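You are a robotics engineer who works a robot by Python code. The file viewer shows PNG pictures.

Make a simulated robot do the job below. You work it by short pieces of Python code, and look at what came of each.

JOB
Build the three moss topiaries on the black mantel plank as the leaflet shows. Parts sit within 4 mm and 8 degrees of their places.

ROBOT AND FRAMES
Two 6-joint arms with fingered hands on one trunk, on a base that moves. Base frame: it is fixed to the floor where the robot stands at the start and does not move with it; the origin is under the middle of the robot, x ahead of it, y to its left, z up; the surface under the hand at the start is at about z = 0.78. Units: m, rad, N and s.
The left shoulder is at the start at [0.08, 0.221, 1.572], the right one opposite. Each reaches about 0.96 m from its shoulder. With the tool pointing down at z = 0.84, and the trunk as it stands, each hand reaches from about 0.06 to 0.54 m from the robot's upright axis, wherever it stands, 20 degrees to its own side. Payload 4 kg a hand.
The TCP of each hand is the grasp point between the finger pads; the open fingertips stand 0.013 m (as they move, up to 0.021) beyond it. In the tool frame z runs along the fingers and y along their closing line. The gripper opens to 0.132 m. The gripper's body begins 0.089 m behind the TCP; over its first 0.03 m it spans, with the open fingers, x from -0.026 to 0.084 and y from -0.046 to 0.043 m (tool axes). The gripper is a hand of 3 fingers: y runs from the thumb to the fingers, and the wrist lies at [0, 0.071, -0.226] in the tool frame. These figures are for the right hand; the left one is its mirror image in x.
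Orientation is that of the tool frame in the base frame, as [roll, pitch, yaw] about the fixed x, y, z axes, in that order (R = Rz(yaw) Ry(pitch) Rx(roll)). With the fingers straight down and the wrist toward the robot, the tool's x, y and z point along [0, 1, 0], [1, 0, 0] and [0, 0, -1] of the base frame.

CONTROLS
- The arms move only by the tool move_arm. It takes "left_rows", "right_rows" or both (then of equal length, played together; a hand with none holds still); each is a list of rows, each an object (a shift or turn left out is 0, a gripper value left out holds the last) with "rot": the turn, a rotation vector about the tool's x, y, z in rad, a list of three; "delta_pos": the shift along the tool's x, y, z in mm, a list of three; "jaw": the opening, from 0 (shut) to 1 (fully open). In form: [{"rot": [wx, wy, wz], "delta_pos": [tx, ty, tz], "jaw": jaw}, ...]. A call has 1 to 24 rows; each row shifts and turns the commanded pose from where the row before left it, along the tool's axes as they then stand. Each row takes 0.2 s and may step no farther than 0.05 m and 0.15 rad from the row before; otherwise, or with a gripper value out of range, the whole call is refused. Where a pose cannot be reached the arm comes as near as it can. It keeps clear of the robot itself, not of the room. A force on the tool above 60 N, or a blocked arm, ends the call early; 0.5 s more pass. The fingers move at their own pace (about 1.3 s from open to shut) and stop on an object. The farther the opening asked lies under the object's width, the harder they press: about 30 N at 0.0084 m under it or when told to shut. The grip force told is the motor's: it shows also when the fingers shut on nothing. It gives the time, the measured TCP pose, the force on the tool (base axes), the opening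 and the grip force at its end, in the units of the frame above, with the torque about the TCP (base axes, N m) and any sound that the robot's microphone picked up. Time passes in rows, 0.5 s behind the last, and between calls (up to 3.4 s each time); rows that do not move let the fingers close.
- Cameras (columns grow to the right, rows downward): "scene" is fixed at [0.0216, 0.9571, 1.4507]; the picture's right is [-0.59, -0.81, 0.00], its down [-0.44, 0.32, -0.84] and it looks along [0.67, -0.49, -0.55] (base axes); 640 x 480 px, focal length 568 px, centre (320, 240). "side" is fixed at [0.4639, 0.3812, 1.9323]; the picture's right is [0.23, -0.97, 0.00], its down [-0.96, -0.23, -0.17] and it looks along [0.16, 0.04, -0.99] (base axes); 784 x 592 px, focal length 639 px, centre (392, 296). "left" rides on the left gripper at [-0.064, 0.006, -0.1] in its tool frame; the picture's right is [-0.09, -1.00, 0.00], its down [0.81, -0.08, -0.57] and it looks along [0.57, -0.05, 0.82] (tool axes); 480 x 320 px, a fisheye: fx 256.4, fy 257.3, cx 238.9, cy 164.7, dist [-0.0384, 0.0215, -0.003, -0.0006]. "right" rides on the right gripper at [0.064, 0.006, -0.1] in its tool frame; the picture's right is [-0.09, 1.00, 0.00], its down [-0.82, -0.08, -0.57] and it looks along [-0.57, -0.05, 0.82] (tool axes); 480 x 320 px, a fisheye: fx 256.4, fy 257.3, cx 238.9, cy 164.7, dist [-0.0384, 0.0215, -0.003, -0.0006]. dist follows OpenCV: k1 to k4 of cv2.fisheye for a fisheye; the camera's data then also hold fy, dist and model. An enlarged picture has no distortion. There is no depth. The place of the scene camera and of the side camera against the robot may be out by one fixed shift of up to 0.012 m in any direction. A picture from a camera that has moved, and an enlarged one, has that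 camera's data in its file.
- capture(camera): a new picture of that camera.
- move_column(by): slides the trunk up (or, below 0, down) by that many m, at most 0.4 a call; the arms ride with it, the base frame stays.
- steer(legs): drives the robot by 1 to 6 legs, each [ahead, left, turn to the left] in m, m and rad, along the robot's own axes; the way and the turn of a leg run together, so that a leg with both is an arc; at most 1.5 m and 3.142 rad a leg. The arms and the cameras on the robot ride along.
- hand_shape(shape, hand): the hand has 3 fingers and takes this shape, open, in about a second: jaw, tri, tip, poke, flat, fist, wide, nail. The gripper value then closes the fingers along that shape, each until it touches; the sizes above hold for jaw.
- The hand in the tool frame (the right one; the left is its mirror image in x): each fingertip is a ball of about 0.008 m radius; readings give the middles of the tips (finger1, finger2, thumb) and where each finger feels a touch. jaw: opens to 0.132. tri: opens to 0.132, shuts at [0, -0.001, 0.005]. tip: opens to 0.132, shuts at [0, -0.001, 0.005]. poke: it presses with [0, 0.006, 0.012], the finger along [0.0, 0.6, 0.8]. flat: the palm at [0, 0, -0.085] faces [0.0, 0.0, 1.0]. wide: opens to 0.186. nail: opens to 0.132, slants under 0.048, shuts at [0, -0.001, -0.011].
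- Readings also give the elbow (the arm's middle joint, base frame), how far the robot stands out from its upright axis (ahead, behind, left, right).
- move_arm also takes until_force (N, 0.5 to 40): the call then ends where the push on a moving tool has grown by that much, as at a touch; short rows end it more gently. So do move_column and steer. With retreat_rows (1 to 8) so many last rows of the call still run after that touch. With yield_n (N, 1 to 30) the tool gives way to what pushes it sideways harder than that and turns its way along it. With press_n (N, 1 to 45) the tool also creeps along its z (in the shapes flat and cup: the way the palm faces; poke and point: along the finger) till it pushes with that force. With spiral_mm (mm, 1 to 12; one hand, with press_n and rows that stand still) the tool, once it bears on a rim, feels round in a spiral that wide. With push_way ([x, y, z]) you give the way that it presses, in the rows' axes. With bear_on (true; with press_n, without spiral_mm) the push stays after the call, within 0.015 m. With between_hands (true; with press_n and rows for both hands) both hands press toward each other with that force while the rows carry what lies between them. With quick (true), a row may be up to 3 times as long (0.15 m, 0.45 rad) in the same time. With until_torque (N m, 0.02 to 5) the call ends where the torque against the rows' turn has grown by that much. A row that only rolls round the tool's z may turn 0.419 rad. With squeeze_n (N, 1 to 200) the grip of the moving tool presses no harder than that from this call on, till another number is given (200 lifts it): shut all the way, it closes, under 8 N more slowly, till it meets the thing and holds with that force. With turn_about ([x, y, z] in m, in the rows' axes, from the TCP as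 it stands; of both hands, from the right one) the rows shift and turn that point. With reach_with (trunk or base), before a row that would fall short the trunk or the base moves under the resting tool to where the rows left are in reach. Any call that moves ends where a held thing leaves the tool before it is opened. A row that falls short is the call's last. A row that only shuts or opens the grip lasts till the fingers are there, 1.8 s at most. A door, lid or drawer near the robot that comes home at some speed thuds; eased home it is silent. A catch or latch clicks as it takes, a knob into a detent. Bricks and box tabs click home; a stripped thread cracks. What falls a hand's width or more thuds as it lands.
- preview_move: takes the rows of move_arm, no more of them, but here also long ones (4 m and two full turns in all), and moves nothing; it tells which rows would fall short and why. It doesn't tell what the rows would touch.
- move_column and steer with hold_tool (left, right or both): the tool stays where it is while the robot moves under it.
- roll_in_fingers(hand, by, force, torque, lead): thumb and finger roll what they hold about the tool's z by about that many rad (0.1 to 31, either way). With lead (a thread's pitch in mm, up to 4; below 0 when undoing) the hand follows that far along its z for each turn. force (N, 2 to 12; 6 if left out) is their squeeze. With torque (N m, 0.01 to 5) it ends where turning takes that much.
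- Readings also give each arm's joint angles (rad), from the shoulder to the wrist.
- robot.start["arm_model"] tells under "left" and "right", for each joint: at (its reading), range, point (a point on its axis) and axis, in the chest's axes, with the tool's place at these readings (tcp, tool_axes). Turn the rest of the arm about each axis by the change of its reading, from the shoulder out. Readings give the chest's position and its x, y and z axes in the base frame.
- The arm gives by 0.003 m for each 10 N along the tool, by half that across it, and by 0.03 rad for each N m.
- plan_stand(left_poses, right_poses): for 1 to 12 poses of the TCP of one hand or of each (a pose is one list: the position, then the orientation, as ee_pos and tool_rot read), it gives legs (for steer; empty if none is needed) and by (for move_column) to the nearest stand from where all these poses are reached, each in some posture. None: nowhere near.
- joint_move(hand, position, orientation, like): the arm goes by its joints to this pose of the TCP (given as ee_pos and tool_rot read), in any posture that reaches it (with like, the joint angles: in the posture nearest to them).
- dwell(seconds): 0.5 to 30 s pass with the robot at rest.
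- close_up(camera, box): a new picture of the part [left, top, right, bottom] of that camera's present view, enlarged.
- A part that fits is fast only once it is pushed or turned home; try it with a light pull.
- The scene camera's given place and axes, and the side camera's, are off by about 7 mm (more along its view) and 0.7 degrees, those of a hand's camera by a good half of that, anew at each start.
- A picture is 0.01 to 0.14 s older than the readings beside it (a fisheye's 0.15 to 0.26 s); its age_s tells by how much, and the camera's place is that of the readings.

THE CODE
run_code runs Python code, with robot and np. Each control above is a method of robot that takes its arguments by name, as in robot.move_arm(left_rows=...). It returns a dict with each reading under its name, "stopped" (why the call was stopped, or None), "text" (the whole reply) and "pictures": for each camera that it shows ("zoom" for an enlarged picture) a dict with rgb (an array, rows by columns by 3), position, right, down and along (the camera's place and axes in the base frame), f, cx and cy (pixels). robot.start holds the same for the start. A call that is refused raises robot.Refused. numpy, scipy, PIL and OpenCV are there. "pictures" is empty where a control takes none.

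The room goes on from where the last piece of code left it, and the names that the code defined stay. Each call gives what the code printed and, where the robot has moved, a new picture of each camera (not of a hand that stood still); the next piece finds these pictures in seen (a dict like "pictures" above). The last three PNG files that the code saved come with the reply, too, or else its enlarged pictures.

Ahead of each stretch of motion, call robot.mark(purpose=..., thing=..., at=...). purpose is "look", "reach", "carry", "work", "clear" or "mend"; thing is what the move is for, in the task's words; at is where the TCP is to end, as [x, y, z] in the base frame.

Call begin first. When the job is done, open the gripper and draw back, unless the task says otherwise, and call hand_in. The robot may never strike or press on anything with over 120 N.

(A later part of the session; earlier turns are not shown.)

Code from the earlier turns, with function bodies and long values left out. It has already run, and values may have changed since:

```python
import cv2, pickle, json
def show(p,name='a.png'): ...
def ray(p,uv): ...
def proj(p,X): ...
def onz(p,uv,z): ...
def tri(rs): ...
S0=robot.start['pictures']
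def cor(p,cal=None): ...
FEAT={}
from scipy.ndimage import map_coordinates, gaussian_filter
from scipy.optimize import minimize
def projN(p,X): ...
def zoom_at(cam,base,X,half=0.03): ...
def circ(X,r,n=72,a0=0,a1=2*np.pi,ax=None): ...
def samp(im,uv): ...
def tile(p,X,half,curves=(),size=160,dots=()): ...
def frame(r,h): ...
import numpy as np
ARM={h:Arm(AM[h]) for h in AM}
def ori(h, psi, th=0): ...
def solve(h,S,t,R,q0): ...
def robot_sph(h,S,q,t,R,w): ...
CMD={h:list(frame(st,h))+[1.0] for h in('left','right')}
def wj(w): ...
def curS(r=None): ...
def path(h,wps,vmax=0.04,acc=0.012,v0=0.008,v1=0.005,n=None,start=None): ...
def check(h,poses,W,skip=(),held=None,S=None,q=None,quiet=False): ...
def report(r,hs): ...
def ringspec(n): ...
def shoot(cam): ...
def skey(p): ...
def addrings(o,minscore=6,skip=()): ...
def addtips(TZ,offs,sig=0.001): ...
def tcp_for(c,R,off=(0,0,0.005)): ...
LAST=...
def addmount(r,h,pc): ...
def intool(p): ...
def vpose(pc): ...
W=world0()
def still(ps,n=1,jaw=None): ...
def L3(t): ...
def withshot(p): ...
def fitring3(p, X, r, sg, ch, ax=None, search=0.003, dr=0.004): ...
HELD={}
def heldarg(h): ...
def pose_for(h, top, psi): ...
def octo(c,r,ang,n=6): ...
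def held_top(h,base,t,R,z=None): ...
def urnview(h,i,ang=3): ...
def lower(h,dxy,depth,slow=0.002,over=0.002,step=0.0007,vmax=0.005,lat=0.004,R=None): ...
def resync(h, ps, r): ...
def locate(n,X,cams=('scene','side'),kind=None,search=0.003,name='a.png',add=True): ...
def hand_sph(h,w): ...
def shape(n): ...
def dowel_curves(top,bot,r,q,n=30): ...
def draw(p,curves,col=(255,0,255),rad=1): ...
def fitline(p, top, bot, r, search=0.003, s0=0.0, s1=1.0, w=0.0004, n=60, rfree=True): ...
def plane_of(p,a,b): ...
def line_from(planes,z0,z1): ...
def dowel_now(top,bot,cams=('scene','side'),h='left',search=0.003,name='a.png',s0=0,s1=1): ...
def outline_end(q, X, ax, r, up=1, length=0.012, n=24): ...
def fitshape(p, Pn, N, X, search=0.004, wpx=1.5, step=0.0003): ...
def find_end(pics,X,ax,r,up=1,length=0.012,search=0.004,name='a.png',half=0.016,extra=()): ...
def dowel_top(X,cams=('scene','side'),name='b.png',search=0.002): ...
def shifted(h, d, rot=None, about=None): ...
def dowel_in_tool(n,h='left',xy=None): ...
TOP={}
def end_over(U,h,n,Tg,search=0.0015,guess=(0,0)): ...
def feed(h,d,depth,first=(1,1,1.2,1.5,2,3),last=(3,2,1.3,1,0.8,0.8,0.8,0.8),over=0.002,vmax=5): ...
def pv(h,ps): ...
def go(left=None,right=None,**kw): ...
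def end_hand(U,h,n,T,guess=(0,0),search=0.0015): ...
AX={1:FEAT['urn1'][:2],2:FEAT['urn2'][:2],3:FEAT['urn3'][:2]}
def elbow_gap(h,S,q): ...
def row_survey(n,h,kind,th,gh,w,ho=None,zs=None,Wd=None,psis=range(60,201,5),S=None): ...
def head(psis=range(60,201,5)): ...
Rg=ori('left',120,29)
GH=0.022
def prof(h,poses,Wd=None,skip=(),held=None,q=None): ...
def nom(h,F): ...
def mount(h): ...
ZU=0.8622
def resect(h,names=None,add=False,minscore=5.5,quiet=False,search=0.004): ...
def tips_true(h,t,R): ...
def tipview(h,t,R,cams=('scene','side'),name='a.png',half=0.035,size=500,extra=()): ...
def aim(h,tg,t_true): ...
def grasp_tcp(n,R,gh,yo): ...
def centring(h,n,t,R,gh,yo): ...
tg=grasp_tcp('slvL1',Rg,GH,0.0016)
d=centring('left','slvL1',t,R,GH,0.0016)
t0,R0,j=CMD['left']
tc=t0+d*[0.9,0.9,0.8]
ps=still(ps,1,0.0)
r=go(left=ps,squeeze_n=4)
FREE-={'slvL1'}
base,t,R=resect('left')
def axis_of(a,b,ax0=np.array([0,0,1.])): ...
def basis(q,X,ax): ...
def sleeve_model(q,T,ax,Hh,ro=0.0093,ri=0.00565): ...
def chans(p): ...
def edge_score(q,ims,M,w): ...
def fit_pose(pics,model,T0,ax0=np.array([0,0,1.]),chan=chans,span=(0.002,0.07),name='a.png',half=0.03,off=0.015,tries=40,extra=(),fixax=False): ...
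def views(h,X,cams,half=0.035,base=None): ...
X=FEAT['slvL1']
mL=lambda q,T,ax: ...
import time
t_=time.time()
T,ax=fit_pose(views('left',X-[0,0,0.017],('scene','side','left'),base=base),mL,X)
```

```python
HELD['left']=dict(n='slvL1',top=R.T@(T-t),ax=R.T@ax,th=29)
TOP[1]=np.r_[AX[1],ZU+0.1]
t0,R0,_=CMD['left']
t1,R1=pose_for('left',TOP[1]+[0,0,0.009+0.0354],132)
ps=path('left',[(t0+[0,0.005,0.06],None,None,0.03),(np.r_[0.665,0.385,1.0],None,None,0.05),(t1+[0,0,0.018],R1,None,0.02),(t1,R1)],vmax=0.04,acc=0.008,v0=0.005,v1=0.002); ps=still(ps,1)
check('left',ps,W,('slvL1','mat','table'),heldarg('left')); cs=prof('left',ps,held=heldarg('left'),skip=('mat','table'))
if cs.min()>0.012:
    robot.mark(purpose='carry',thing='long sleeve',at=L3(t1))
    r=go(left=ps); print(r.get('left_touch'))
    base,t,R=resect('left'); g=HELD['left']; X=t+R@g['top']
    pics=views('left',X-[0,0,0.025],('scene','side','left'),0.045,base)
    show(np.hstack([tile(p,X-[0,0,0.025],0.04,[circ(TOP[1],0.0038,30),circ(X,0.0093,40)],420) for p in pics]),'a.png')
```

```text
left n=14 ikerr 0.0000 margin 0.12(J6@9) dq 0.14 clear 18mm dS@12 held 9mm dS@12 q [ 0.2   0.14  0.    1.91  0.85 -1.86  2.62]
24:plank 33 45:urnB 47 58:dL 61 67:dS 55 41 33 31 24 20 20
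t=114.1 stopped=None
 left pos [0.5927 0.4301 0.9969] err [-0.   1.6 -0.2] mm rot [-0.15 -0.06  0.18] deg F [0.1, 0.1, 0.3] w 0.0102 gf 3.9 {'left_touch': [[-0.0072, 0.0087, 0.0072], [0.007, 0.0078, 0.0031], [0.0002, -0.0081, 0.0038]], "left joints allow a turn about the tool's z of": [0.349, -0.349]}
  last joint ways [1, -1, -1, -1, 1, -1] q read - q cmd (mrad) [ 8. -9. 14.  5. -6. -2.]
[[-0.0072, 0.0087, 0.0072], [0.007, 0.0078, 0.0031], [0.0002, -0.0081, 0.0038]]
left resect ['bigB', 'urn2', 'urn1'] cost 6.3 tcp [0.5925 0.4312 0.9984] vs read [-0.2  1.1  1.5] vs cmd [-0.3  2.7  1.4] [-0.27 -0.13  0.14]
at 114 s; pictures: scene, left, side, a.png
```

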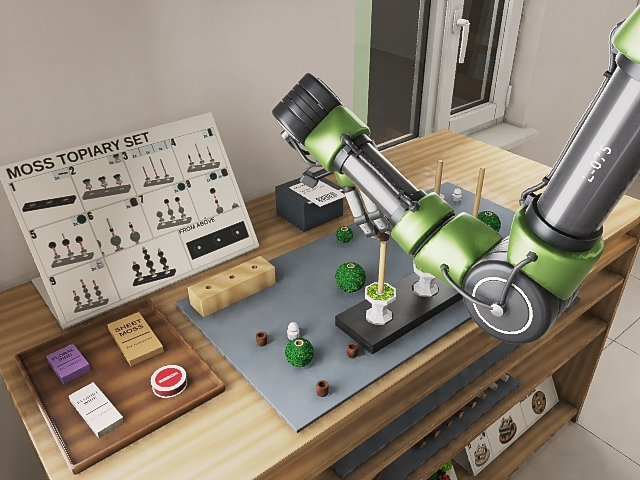

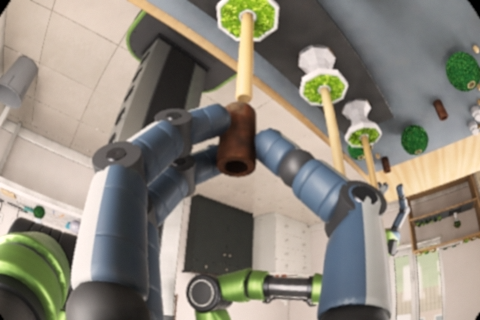

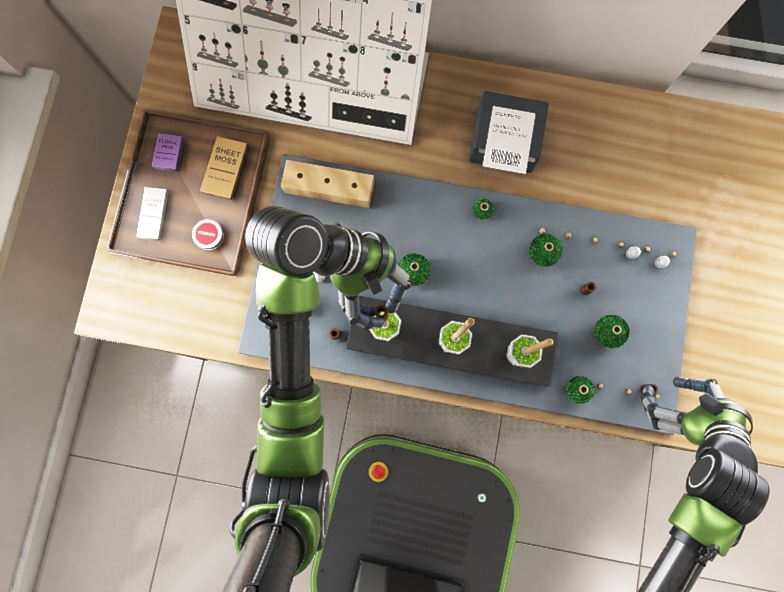

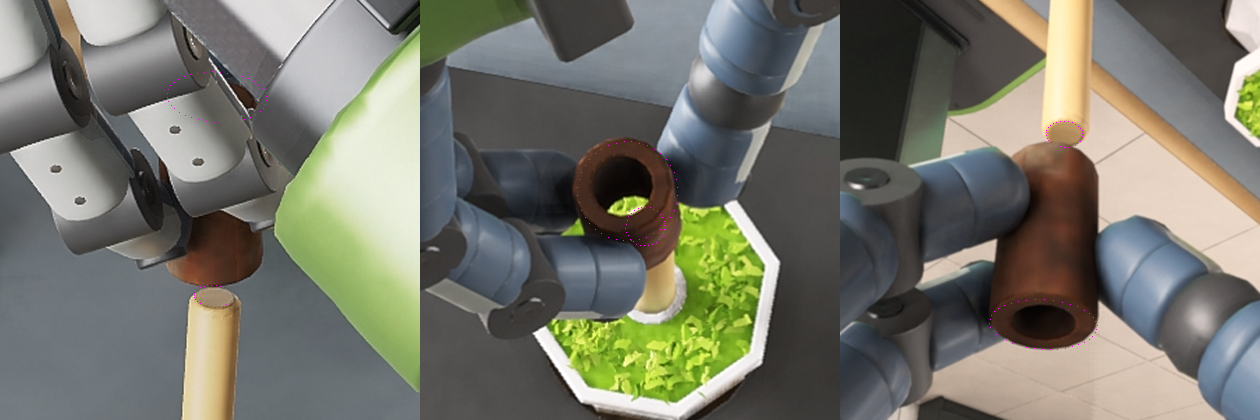

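```python
def dowel_top_p(pics,X,search=0.002,name='b.png'):
    rs=[];ts=[]
    for p in pics:
        q=cor(p); Pn,N=outline_end(q,X-[0,0,0.0012],[0,0,1.],0.005,-1,0.016,32); C=circ(X,0.0038,36)
        steep=abs((X-q['position'])[2])/np.linalg.norm(X-q['position'])>0.8
        if not steep: Pn,N=Pn[32:],N[32:]
        Pn=np.vstack([Pn,C]);N=np.vstack([N,(C-X)/0.0038]); uv,s=fitshape(p,Pn,N,X,search,step=0.00025); rs.append(ray(q,uv)); ts.append((p,Pn-X,s))
    if len(rs)>1: Y,e=tri(rs)
    else: Y=onz(cor(pics[0]),uv,X[2]); e=[0]
    print('dowel top',Y,'miss',np.round(np.array(e)*1000,2),'scores',[round(x[2],1) for x in ts])
    if name: show(np.hstack([tile(p,Y,0.01,[D+Y],240) for p,D,s in ts]),name)
    return Y
def misfit(T,ax,Hh,D):
    B=T-ax*Hh; print('bottom minus dowel top mm',np.round((B-D)*1000,2),'tilt',np.round(np.degrees(ax[:2]),2)); return B
D=dowel_top_p([pics[0],pics[2]],TOP[1])
T,ax=fit_pose(pics,mL,X,R@g['ax']); print('in tool',R.T@(T-t),R.T@ax,'before',g['top'],g['ax']); B=misfit(T,ax,0.0354,D)
```

```text
dowel top [0.5902 0.4274 0.9617] miss [0.01 0.01] scores [np.float64(6.9), np.float64(5.3)]
pose top [0.591  0.4315 1.0082] tilt deg [4.86 0.55] scores [np.float64(0.5), np.float64(2.5), np.float64(2.6)] alts [(np.float64(-5.6), [0.1, 0.1, 0.0, -0.1, -0.0])]
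in tool [ 0.0051  0.0013 -0.0083] [ 0.3761 -0.0436 -0.9255] before [ 0.0064  0.0012 -0.0075] [ 0.4386  0.0112 -0.8986]
bottom minus dowel top mm [-2.26  3.78 11.16] tilt [4.86 0.55]
at 114 s; pictures: b.png, a.png
```

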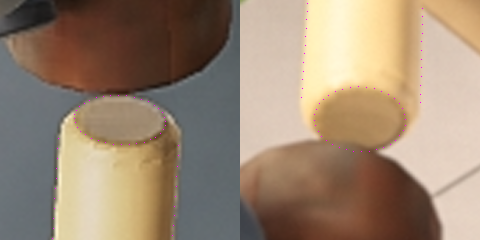

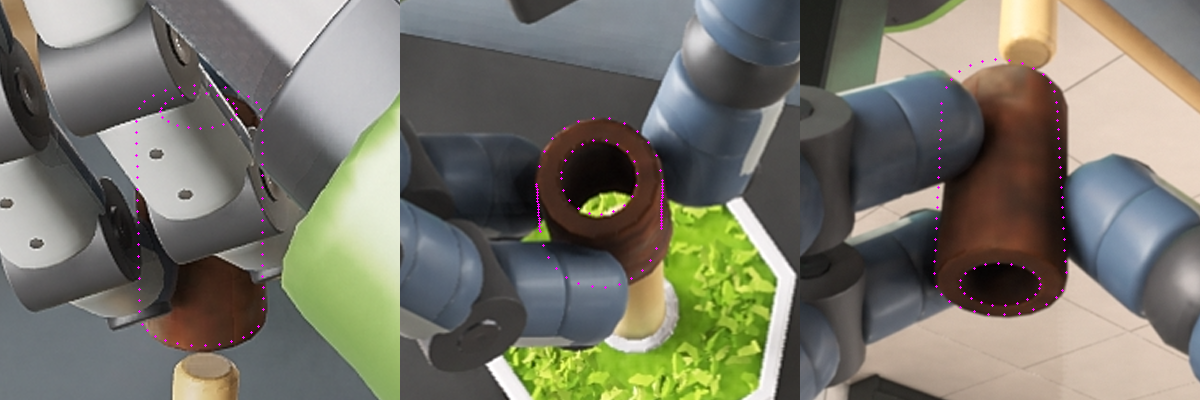

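```python
def chans(p):
    rgb=gaussian_filter(p['rgb'].astype(float),(0.6,0.6,0)); k=np.log((rgb[...,0]+4)/(rgb[...,1]+4))
    m=np.clip((k-0.17)/0.2,0,1)*np.clip((200-rgb[...,1])/60,0,1)*100
    return [gaussian_filter(m,0.7),gaussian_filter(-60*np.log(rgb[...,0]+12),0.5),-gaussian_filter(np.clip(rgb[...,1],0,120),0.5)]
_sm=sleeve_model
def sleeve_model(q,T,ax,Hh,ro=0.0093,ri=0.00565):
    out=_sm(q,T,ax,Hh,ro,ri); v=T-q['position']; v/=np.linalg.norm(v); sh=Hh*np.tan(np.arccos(min(1,abs(v@ax))))
    if sh<1.7*ri:
        e,f,_=basis(q,T,ax); a1=np.arcsin(min(1,sh/(2*ri)))+0.15; a=np.linspace(a1,np.pi-a1,24)[:,None]; N=np.cos(a)*e-np.sin(a)*f
        out.append((T-ax*Hh+ri*N,-N,2))
    return out
mL=lambda q,T,ax:sleeve_model(q,T,ax,0.0354)
T,ax=fit_pose(pics,mL,X,R@g['ax']); print('in tool',R.T@(T-t),R.T@ax,'before',g['top'],g['ax']); B=misfit(T,ax,0.0354,D)
```

```text
Traceback (most recent call last):
  File "code78", line 37, in <lambda>
    st_=sorted(st_,key=lambda v:cost(v,0.001))[:4]; best=[]
                                ~~~~^^^^^^^^^
  File "code78", line 35, in cost
    T,ax=pose(v); return -sum(edge_score(q,im,model(q,T,ax),w) for q,im in zip(Q,I))
                          ~~~^^^^^^^^^^^^^^^^^^^^^^^^^^^^^^^^^^^^^^^^^^^^^^^^^^^^^^^
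  File "code78", line 35, in <genexpr>
    T,ax=pose(v); return -sum(edge_score(q,im,model(q,T,ax),w) for q,im in zip(Q,I))
                              ~~~~~~~~~~^^^^^^^^^^^^^^^^^^^^^^
  File "code78", line 27, in edge_score
    wp=max(1.2,w*q['f']/((Pn[0]-q['position'])@q['along'])); g=samp(ims[k],uv-nn*wp)-samp(ims[k],uv+nn*wp)
                                                                    ~~~^^^
IndexError: list index out of range
at 114 s; pictures: none, as the robot has not moved
```

```python
T,ax=fit_pose(pics,mL,X,R@g['ax'],chan=chans); print('in tool',R.T@(T-t),R.T@ax,'before',g['top'],g['ax']); B=misfit(T,ax,0.0354,D)
```

```text
pose top [0.591  0.4316 1.0083] tilt deg [3.96 3.1 ] scores [np.float64(0.4), np.float64(4.4), np.float64(4.3)] alts [(np.float64(-9.0), [0.0, -0.0, -0.0, 0.0, -0.0])]
in tool [ 0.005   0.0014 -0.0085] [ 0.3597 -0.0001 -0.9331] before [ 0.0064  0.0012 -0.0075] [ 0.4386  0.0112 -0.8986]
bottom minus dowel top mm [-1.71  2.36 11.27] tilt [3.96 3.1 ]
at 114 s; pictures: a.png
```

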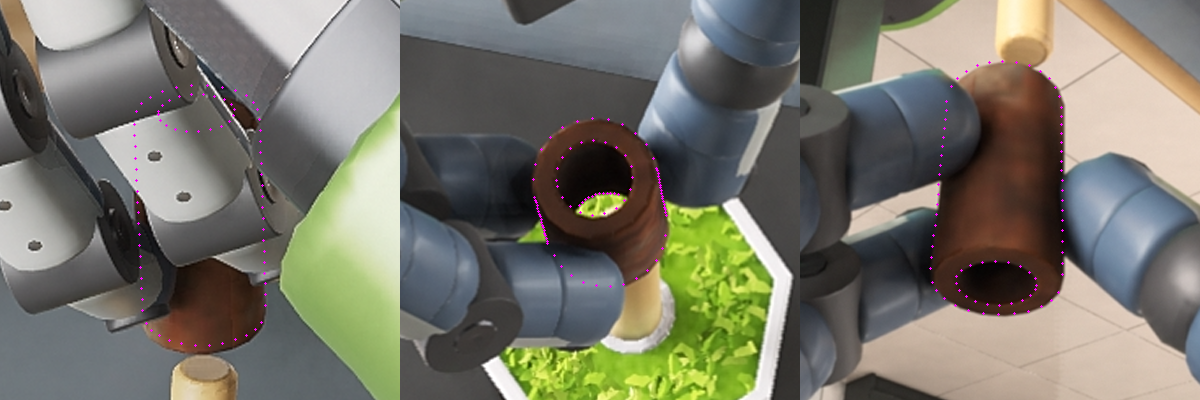

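```python
def fit_bottom(pics,B0,ax,ro=0.0093,length=0.006,search=0.0025,name='a.png',extra=(),chan=None):
    Q=[cor(p) for p in pics]; I=[(chan or chans)(p) for p in pics]
    def model(q,B):
        e,f,dist=basis(q,B,ax); a=np.linspace(0,np.pi,40)[:,None]; N=np.cos(a)*e+np.sin(a)*f; s=np.linspace(0.001,length,8)[:,None]
        return [(B+ax*0.0006+ro*N,N,0),(B+s*ax+ro*e,np.tile(e,(8,1)),0),(B+s*ax-ro*e,np.tile(-e,(8,1)),0)]
    def cost(v,w): return -sum(edge_score(q,im,model(q,B0+v/1000),w) for q,im in zip(Q,I))
    g=np.linspace(-search,search,5)*1000; v=min((np.array([a,b,c]) for a in g for b in g for c in g),key=lambda v:cost(v,0.001))
    for w,sx in((0.0007,0.5),(0.0003,0.2)): v=minimize(cost,v,args=(w,),method='Nelder-Mead',options=dict(xatol=0.02,fatol=1e-3,initial_simplex=v+np.vstack([np.zeros(3),np.eye(3)*sx]))).x
    B=B0+v/1000; print('bottom',B,[round(edge_score(q,im,model(q,B),0.0003),1) for q,im in zip(Q,I)])
    ts=[];half=0.017;size=420
    for p,q in zip(pics,Q):
        t_=tile(p,B,half,[],size); sc_=size/(2*half/((B-q['position'])@q['along'])*q['f'])
        for C in [m[0] for m in model(q,B)]+list(extra):
            for a in (projN(q,C)-proj(q,B))*sc_+size/2-.5: cv2.circle(t_,(int(round(a[0])),int(round(a[1]))),1,(255,0,255),-1)
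        ts.append(t_)
    if name: show(np.hstack(ts),name)
    return B
B2=fit_bottom([pics[0],pics[2]],B,ax,extra=[circ(D,0.0038,30)]); print((B2-D)*1000,(B-D)*1000); a2=(T-B2)/np.linalg.norm(T-B2); print(np.degrees(a2[:2]),np.linalg.norm(T-B2))
```

```text
bottom [0.5888 0.43   0.9715] [np.float64(4.8), np.float64(1.2)]
[-1.4437  2.6199  9.8215] [-1.7138  2.3604 11.2656]
[3.3883 2.5743] 0.03680927023142488
at 114 s; pictures: a.png
```

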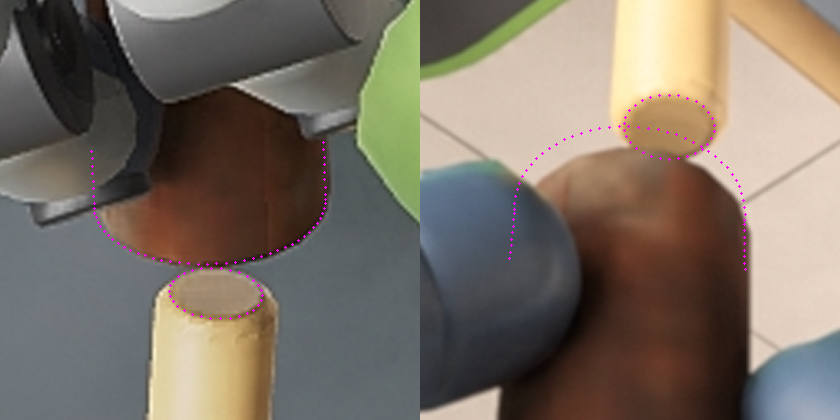

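```python
B3,rs=find_end([pics[0],pics[2]],B+ax*0.0005,ax,0.0093,length=0.005,search=0.0012,extra=[circ(D,0.0038,30)]); B3=B3-ax*0.0005
print((B3-D)*1000); a2=(T-B3)/np.linalg.norm(T-B3); print(np.degrees(a2[:2]),np.linalg.norm(T-B3))
```

```text
end [0.5884 0.4294 0.9727] miss [0.87 0.87] score [np.float64(5.4), np.float64(7.0)]
[-1.9168  2.0245 10.4998]
[4.1946 3.5603] 0.03619650358173776
at 114 s; pictures: a.png
```

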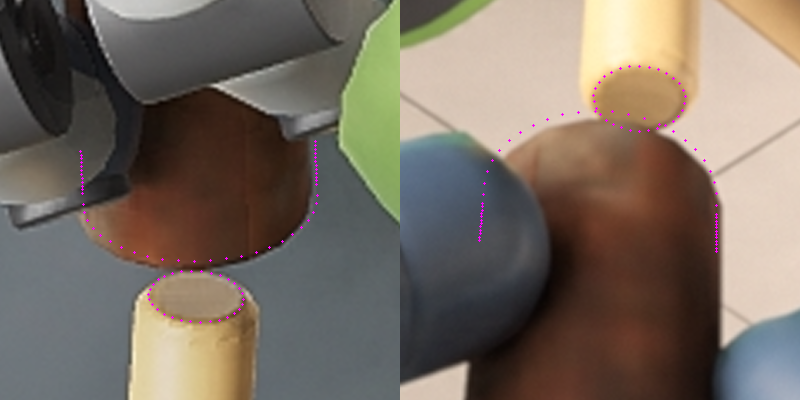

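```python
def rest(s=0.6,hs=('left',)):
    global LAST
    r=robot.dwell(seconds=s); LAST=r; report(r,hs); return r
r=rest(1.0)
def sleeve_over(h,i,cams,Hh=0.0354,low=None,span=(0.002,0.07)):
    base,t,R=resect(h); g=HELD[h]; X=t+R@g['top']
    pics=views(h,X-[0,0,Hh/2+0.007],cams,0.045,base); low=[p for p in pics if p['cam'] in(low or('scene',h))]
    D=dowel_top_p(low,TOP[i],name='b.png')
    T,ax=fit_pose(pics,lambda q,T,ax:sleeve_model(q,T,ax,Hh),X,R@g['ax'],chan=chans,off=Hh/2,span=span,extra=[circ(D,0.0038,24)])
    print('in tool',R.T@(T-t),R.T@ax,'before',g['top'],g['ax']); g['top'],g['ax']=R.T@(T-t),R.T@ax; B=misfit(T,ax,Hh,D)
    B3,rs=find_end(low,B+ax*0.0005,ax,0.0093,length=0.005,search=0.001,extra=[circ(D,0.0038,30)],name='c.png'); B3=B3-ax*0.0005; print('direct',np.round((B3-D)*1000,2))
    return T,ax,B,B3,D
T,ax,B,B3,D=sleeve_over('left',1,('scene','side','left'))
```

```text
t=115.1 stopped=None
 left pos [0.5925 0.43   0.9968] err [-0.2  1.5 -0.3] mm rot [-0.15 -0.06  0.18] deg F [0.3, 0.3, -0.6] w 0.0102 gf 3.8 {'left_mean force': [0.2, 0.11, 0.2], 'left_touch': [[-0.0073, 0.0093, 0.0073], [0.0076, 0.0075, 0.0035], [0.0002, -0.0087, 0.0042]], 'right_mean force': [0.02, -0.12, 0.19]}
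left resect ['bigB', 'urn2', 'urn1'] cost 1.6 tcp [0.5925 0.4313 0.9965] vs read [ 0.   1.3 -0.3] vs cmd [-0.2  2.8 -0.5] [-0.18 -0.11  0.05]
dowel top [0.5901 0.4274 0.9618] miss [0.13 0.13] scores [np.float64(7.1), np.float64(5.0)]
pose top [0.5911 0.4318 1.0063] tilt deg [3.95 3.27] scores [np.float64(1.6), np.float64(4.4), np.float64(4.3)] alts [(np.float64(-10.3), [-0.0, -0.0, -0.0, -0.0, -0.0])]
in tool [ 0.005   0.0014 -0.0085] [ 0.3571  0.0038 -0.9341] before [ 0.0064  0.0012 -0.0075] [ 0.4386  0.0112 -0.8986]
bottom minus dowel top mm [-1.44  2.35  9.28] tilt [3.95 3.27]
end [0.5886 0.4295 0.9716] miss [0.23 0.23] score [np.float64(5.7), np.float64(7.0)]
direct [-1.47  2.09  9.34]
at 115 s; pictures: scene, side, b.png, a.png, c.png
```

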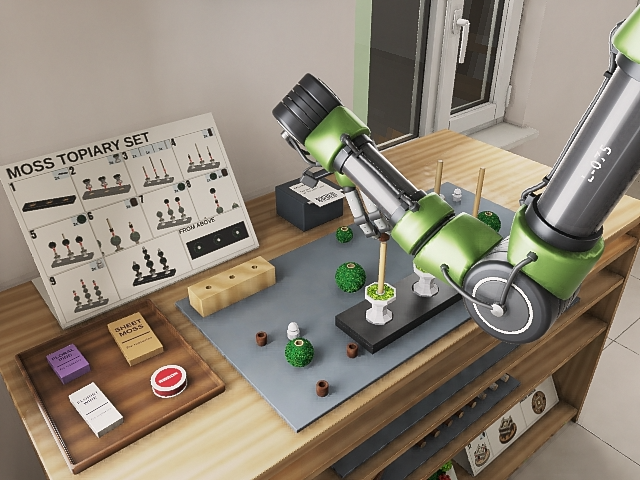

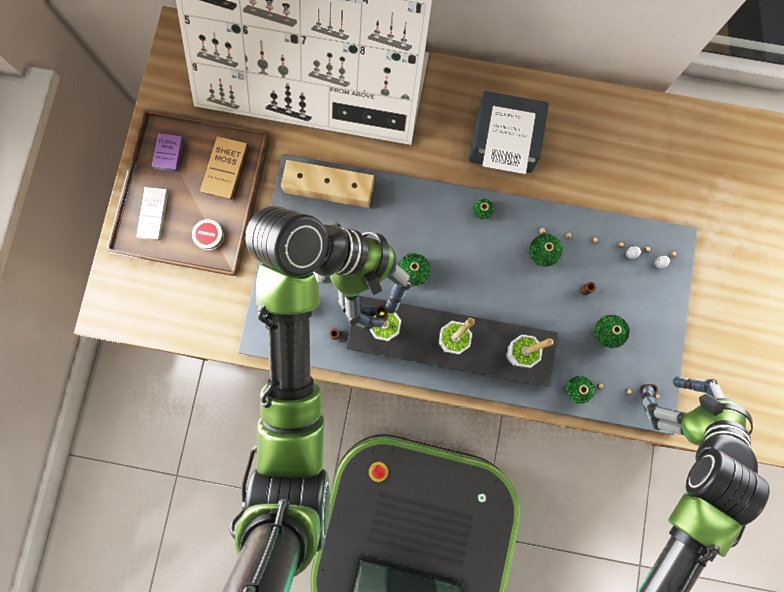

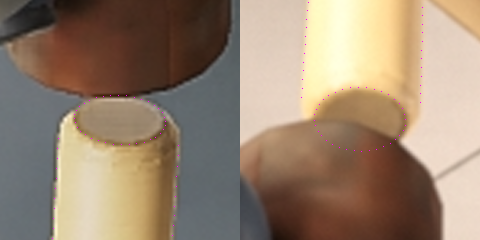

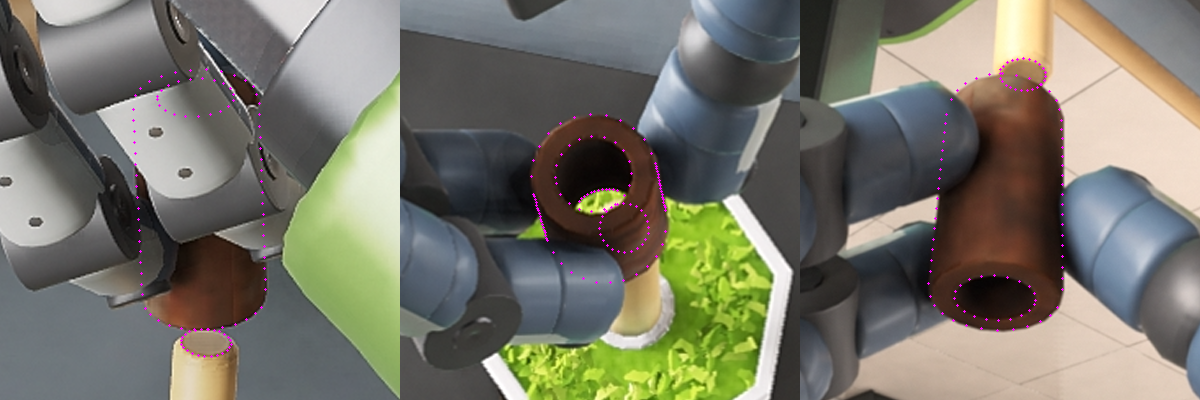

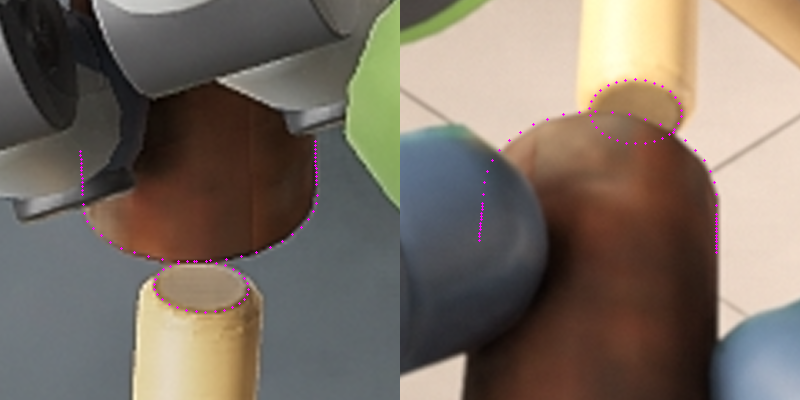

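```python
TOP[1]=D.copy()
def align(h,B,ax,D,gap,n_still=3,vmax=0.004,thing='',k=1.0):
    t1,R1=shifted(h,D+[0,0,gap]-B,k*np.cross(ax,[0,0,1.]),B)
    ps=path(h,[(t1,R1)],vmax=vmax,acc=0.002,v0=0.002,v1=0.001)
    robot.mark(purpose='carry',thing=thing,at=L3(t1))
    return go(**{h:still(ps,n_still)})
r=align('left',0.5*(B+B3),ax,D,0.003,vmax=0.007,thing='long sleeve')
def sleeve_check(h,i,cams,Hh=0.0354,low=None):
    base,t,R=resect(h,quiet=True); g=HELD[h]; X=t+R@g['top']; D=TOP[i]
    pics=views(h,X-[0,0,Hh/2+0.007],cams,0.045,base); low=[p for p in pics if p['cam'] in(low or('scene',h))]
    # the dowel's shaft in the same pictures
    pl=[]
    for p in low:
        a,b,rr,s,e=fitline(p,D-[0,0,0.006],D-[0,0,0.03],0.005,0.0015,rfree=False); pl.append(plane_of(p,a,b))
    D2=line_from(pl,D[2]-0.01,D[2]-0.02)[0]; print('shaft vs known',np.round((D2-D)[:2]*1000,2)); D2=np.r_[D2[:2],D[2]]
    T,ax=fit_pose(pics,lambda q,T,ax:sleeve_model(q,T,ax,Hh),X,R@g['ax'],chan=chans,off=Hh/2,span=(0.001,0.02),tries=10,extra=[circ(D2-[0,0,0.01],0.005,24)])
    B=misfit(T,ax,Hh,D2); return T,ax,B,D2
T,ax,B,D2=sleeve_check('left',1,('scene','side','left'))
```

```text
t=117.1 stopped=None
 left pos [0.5919 0.4265 0.9902] err [-0.5  1.7 -0.7] mm rot [0.05 0.23 0.07] deg F [0.8, 0.5, 0.7] w 0.0102 gf 3.7 {'left_mean force': [0.33, -0.02, 0.06], 'left_touch': [[-0.0067, 0.0085, 0.0064], [0.0073, 0.008, 0.0033], [0.0001, -0.0078, 0.0031]], 'right_mean force': [-0.2, 0.2, -0.2], "left joints allow a turn about the tool's z of": [0.349, -0.524]}
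  last joint ways [-1, -1, 1, -1, 1, -1] q read - q cmd (mrad) [  7.  -6.  14.   4. -11.   2.]
shaft vs known [ 0.05 -0.05]
pose top [0.59   0.4268 0.9998] tilt deg [ 0.31 -0.06] scores [np.float64(1.6), np.float64(4.7), np.float64(4.5)] alts [(np.float64(-10.8), [-0.0, -0.0, 0.0, 0.0, 0.0])]
bottom minus dowel top mm [-0.29 -0.52  2.63] tilt [ 0.31 -0.06]
at 117 s; pictures: scene, left, side, a.png
```

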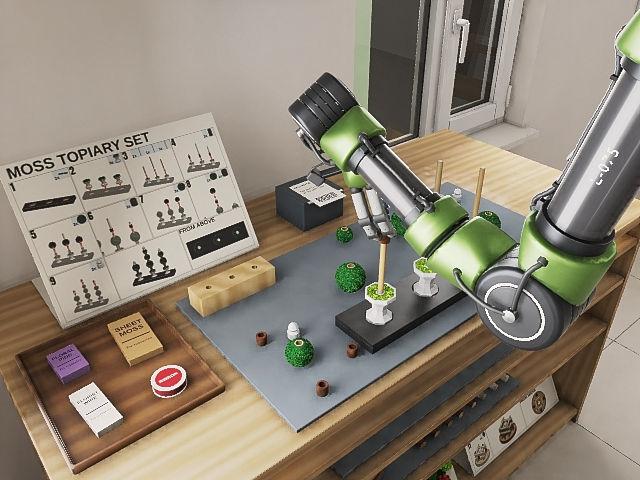

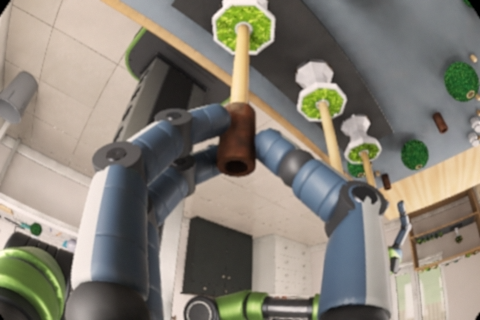

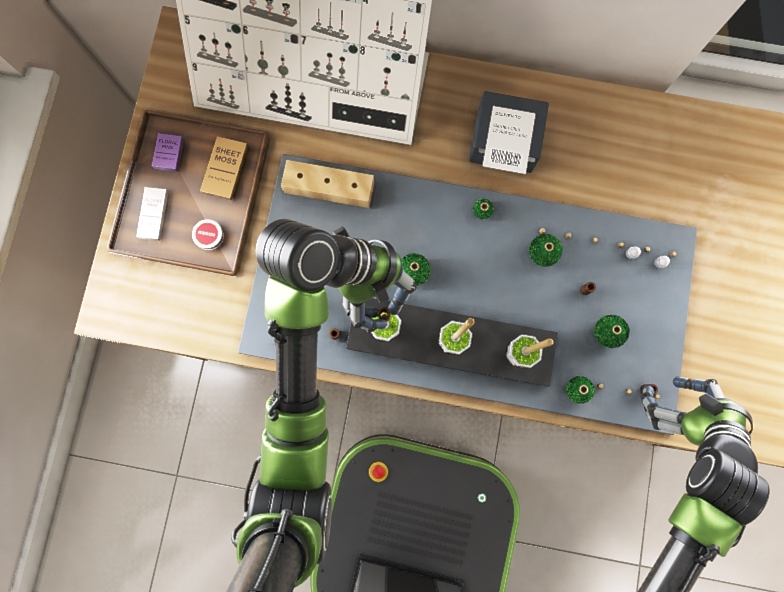

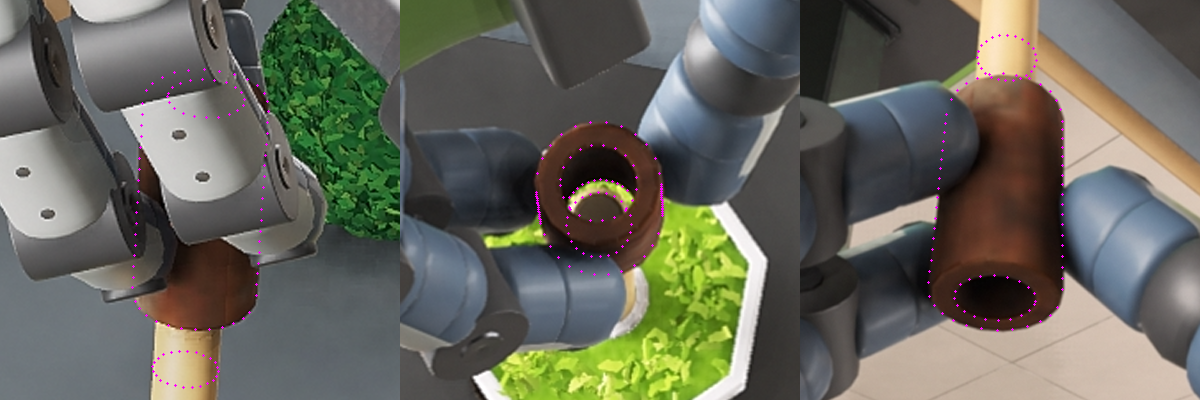

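```python
depth=B[2]-ZU
ps=feed('left',(D2-B)[:2]*0.8,depth,first=(1,1.2,1.5,2,3,5),last=(4,2.5,1.5,1,0.8,0.8,0.8),over=0.0015,vmax=10); print(len(ps))
cs=prof('left',ps,held=heldarg('left'))
robot.mark(purpose='carry',thing='long sleeve',at=L3(ps[-1][0]))
r=go(left=ps,until_force=2); resync('left',ps,r)
base,t,R=resect('left'); g=HELD['left']; X=t+R@g['top']
pics=views('left',X-[0,0,0.02],('scene','side','left'),0.045,base)
T,ax=fit_pose(pics,mL,X,R@g['ax'],chan=chans,off=0.018,span=(0.001,0.03),tries=10); print('top over urn',T[2]-ZU,(T[:2]-AX[1])*1000)
```

```text
21
13:dS 12 10 9 6 3 2 2 2 2 2 2 2 2 2 2 2 2 2 2 2
t=123.1 stopped=None
 left pos [0.5946 0.4264 0.8875] err [2.  1.2 0.4] mm rot [-0.03  0.31  0.07] deg F [-0.4, 0.2, 1.3] w 0.0102 gf 4.2 {'left_touch': [[-0.0079, 0.0089, 0.0069], [0.0065, 0.0086, 0.004], [0.0, -0.0083, 0.0043]], "left joints allow a turn about the tool's z of": [0.698, -0.524]}
  last joint ways [0, -1, -1, -1, 1, -1] q read - q cmd (mrad) [  6.  -6.  13.   2. -11.   5.]
left resect ['bigA', 'slvC'] cost 4.0 tcp [0.5931 0.4267 0.8882] vs read [-1.5  0.3  0.7] vs cmd [0.5 1.4 1. ] [-0.07  0.34 -0.02]
pose top [0.5915 0.4271 0.898 ] tilt deg [1.87 0.76] scores [np.float64(1.3), np.float64(2.1), np.float64(2.9)] alts [(np.float64(-6.3), [-0.0, 0.0, 0.0, 0.0, 0.0])]
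top over urn 0.03579955672872337 [ 1.2798 -0.6121]
at 123 s; pictures: scene, left, side, a.png
```

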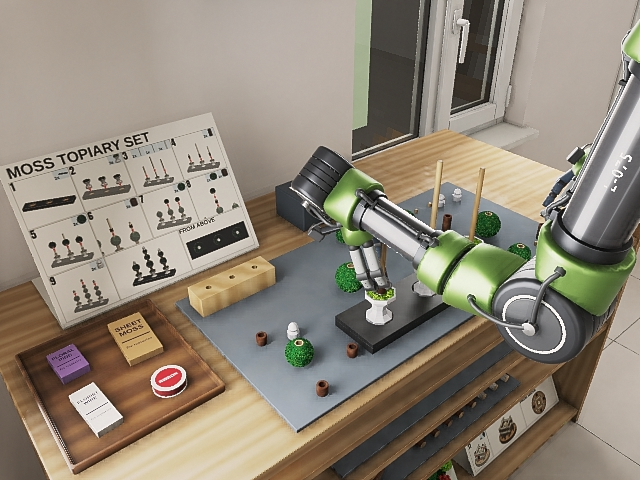

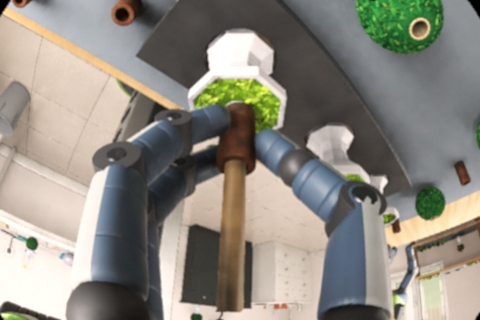

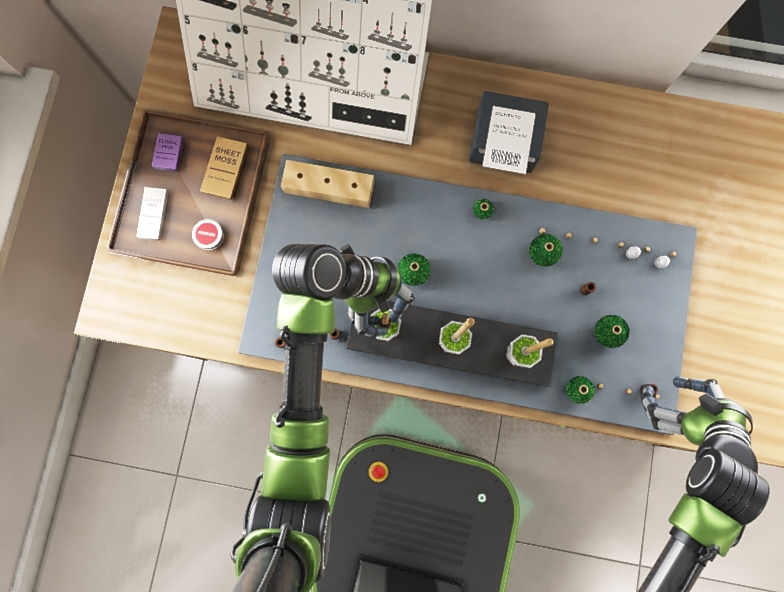

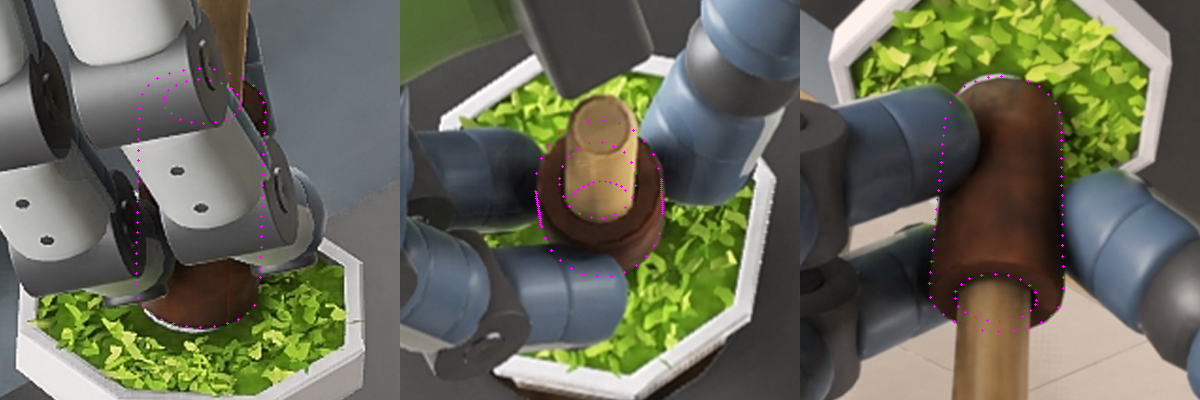

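```python
W['slvL1']=np.r_[AX[1],ZU]
def sight(h,t,R,X,cam='scene',q=None,w=0.04):
    S=curS(); q,e=solve(h,S,t,R,np.array(LAST[h+'_joint angles']) if q is None else q); Sp=robot_sph(h,S,q,t,R,w); o=cor(S0[cam])['position']
    d=np.asarray(X)-o; L=np.linalg.norm(d); d/=L; s=np.clip((Sp[:,:3]-o)@d,0,L)
    return (np.linalg.norm(Sp[:,:3]-o-s[:,None]*d,axis=1)-Sp[:,3]).min(),q
TOP[2]=np.r_[AX[2],1.070]; TOP[3]=np.r_[AX[3],1.022]
for pos in([0.7024,0.402,0.88],[0.7024,0.402,0.96],[0.67,0.45,0.95],[0.65,0.47,0.96],[0.64,0.47,0.93]):
    for psi,th in((120,29),(125,22),(110,0)):
        R=ori('left',psi,th); v=[sight('left',np.array(pos),R,X)[0] for X in(TOP[2]-[0,0,0.02],TOP[2]+[0,0,0.03],TOP[3]-[0,0,0.02],TOP[3]+[0,0,0.03])]
        print(pos,psi,th,np.round(np.array(v)*1000),round(ARM['left'].margin(sight('left',np.array(pos),R,TOP[2])[1]),2))
```

```text
[0.7024, 0.402, 0.88] 120 29 [-42. -28. -66. -65.] 0.39
[0.7024, 0.402, 0.88] 125 22 [-11.   3. -52. -36.] 0.47
[0.7024, 0.402, 0.88] 110 0 [-10.  24.  -5.   7.] 0.52
[0.7024, 0.402, 0.96] 120 29 [-39. -26. -68. -63.] 0.23
[0.7024, 0.402, 0.96] 125 22 [-25.  -1. -56. -40.] 0.31
[0.7024, 0.402, 0.96] 110 0 [-39.  -5. -15.  -0.] 0.34
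[0.67, 0.45, 0.95] 120 29 [-21.  -8. -63. -41.] 0.15
[0.67, 0.45, 0.95] 125 22 [ -8.  16. -38. -19.] 0.24
[0.67, 0.45, 0.95] 110 0 [-16.  11.   3.  12.] 0.28
[0.65, 0.47, 0.96] 120 29 [-12.   2. -52. -30.] 0.08
[0.65, 0.47, 0.96] 125 22 [ -2.  26. -29. -12.] 0.17
[0.65, 0.47, 0.96] 110 0 [-15.  12.   6.  17.] 0.22
[0.64, 0.47, 0.93] 120 29 [ -2.  13. -41. -21.] 0.13
[0.64, 0.47, 0.93] 125 22 [  9.  37. -17.  -5.] 0.22
[0.64, 0.47, 0.93] 110 0 [-6. 26. 12. 27.] 0.27
at 123 s; pictures: none, as the robot has not moved
```

```python
t0,R0,_=CMD['left']; Rb=ori('left',110,0); tb=grasp_tcp('bigA',Rb,0.027,0.0005)+[0,0,0.058]
back=-R0[:,2]*[1,1,0]; back/=np.linalg.norm(back)
ps=[(t0,R0,wj(0.036))]
ps+=path('left',[(t0+back*0.045+[0,0,0.03],R0,wj(0.04),0.02),(tb+[-0.005,0.012,0.02],Rb,wj(0.076),0.02),(tb,Rb)],start=ps[-1],vmax=0.03,acc=0.008,v0=0.005,v1=0.003)
check('left',ps,W); cs=prof('left',ps)
if cs[1:].min()>0.002:
    robot.mark(purpose='clear',thing='long sleeve',at=L3(tb))
    r=go(left=ps)
    for i in(1,2,3): TOP[i]=dowel_top(TOP[i],name='abc'[i-1]+'.png',search=0.002)
```

```text
left n=12 ikerr 0.0000 margin 0.34(J6@3) dq 0.08 clear 6mm slvL1@1  q [ 0.01  0.22  0.    1.51  0.65 -1.48  1.94]
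7:slvL1 5 7 20 26 29 35 42:urnA 45:bigA 42 38 35
t=127.0 stopped=None
 left pos [0.7035 0.405  0.8808] err [0.9 3.5 3.1] mm rot [-0.27 -0.04  0.37] deg F [0.8, 1.2, -0.7] w 0.0762 gf 0.0 {"left joints allow a turn about the tool's z of": [0.873, -0.873]}
  last joint ways [-1, 1, -1, -1, 1, -1] q read - q cmd (mrad) [  7. -10.  25.   4. -10.   7.]
dowel top [0.5912 0.4262 0.9619] miss [0.19 0.19]
dowel top [0.5965 0.3073 1.0698] miss [0.16 0.16]
dowel top [0.6016 0.1877 1.0219] miss [0.09 0.09]
at 127 s; pictures: scene, left, side, a.png, b.png, c.png
```

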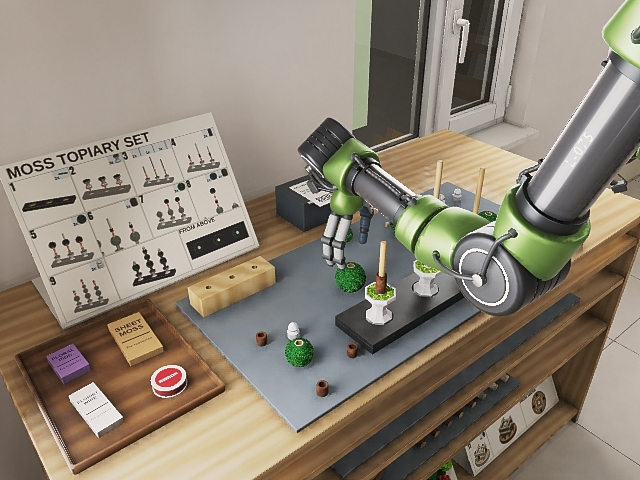

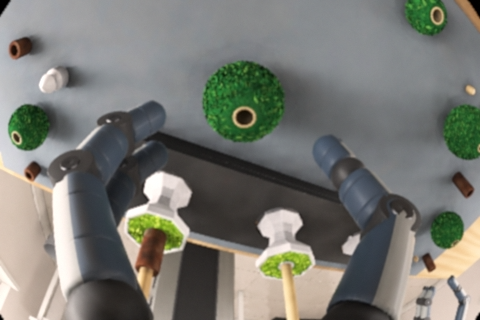

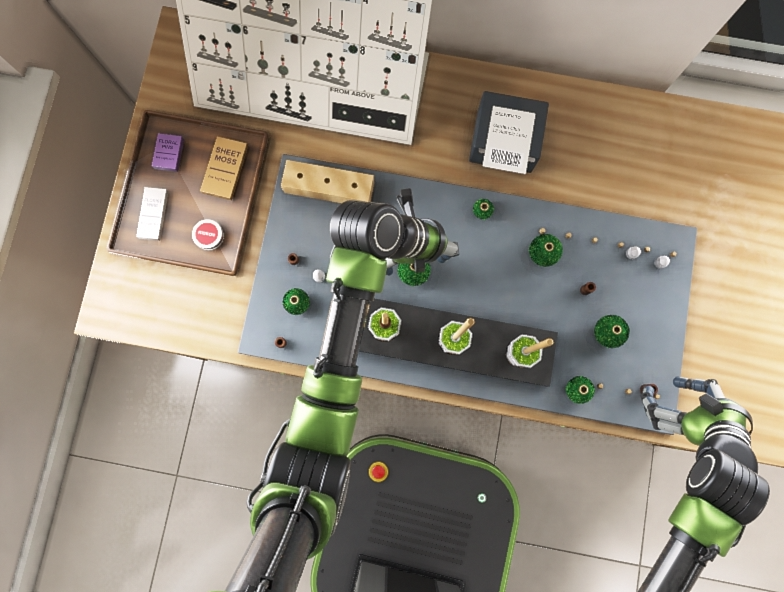

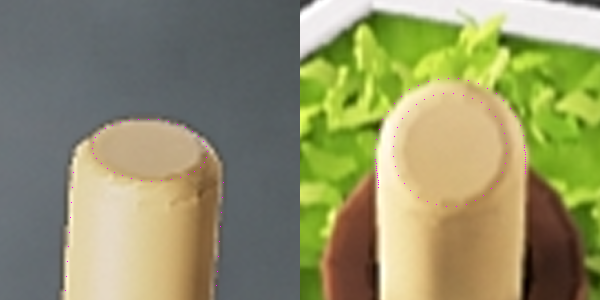

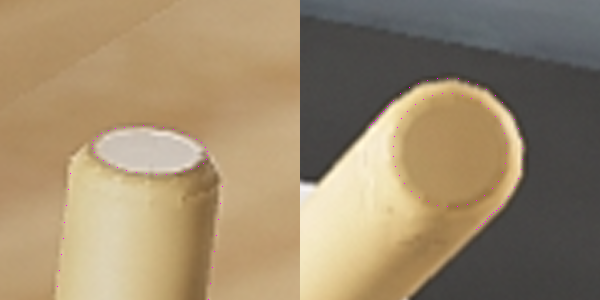

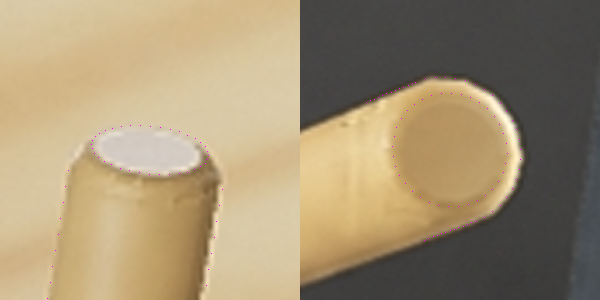

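```python
FREE-={'urn1'}
base,t,R=resect('right')
Rg=ori('right',130,36); GH=0.021
tg=grasp_tcp('slvL3',Rg,GH,0.0016); e=0.5*(t+frame(LAST,'right')[0])-CMD['right'][0]; print('e',e)
tc=tg-e*0.8
ps=path('right',[(tc+[0,0,0.025],Rg,wj(0.033),0.01),(tc,Rg)],vmax=0.015,acc=0.004,v0=0.005,v1=0.002); ps=still(ps,3)
check('right',ps,W,('slvL3',)); cs=prof('right',ps)
if cs.min()>0.003:
    robot.mark(purpose='reach',thing='long sleeve',at=L3(tg))
    r=go(right=ps)
    base,t,R=resect('right'); d=centring('right','slvL3',t,R,GH,0.0016)
    tipview('right',t,R,cams=('scene','side','right'),size=440,extra=[circ(FEAT['slvL3'],0.0093,30)])
```

```text
right resect ['slvL2', 'slvL3', 'bigC', 'medB'] cost 1.3 tcp [ 0.5917 -0.0475  0.8646] vs read [-0.1 -0.2 -0.3] vs cmd [-0.6 -1.5  0.5] [-0.11  0.3   0.08]
e [-0.0006 -0.0014  0.0006]
right n=10 ikerr 0.0000 margin 0.43(J7@6) dq 0.07 clear 5mm mat@6  q [ 0.4  -0.33  0.    1.77  0.21 -0.56 -2.57]
22:slvL3 16 10 7 7 7 4:mat 4 4 4
t=129.0 stopped=None
 right pos [ 0.5918 -0.0451  0.8135] err [-0.7 -0.8  1.3] mm rot [0.04 0.5  0.11] deg F [-0.2, -0.1, 0.0] w 0.0315 gf 0.1 {'left_mean force': [0.14, -0.15, 0.17], 'right_mean force': [-0.01, 0.16, 0.15], "right joints allow a turn about the tool's z of": [2.618, -0.175]}
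  last joint ways [1, 1, -1, 1, 1, -1] q read - q cmd (mrad) [ 12.  -9.  16.  16. -15. -23.]
right resect ['slvL3'] cost 0.8 tcp [ 0.5918 -0.0454  0.8126] vs read [ 0.  -0.3 -0.9] vs cmd [-0.7 -1.1  0.4] [-0.1   0.49  0.21]
to go (across, along closing, up) mm [-0.1 -0.2  0.1]
at 129 s; pictures: scene, right, side, a.png
```

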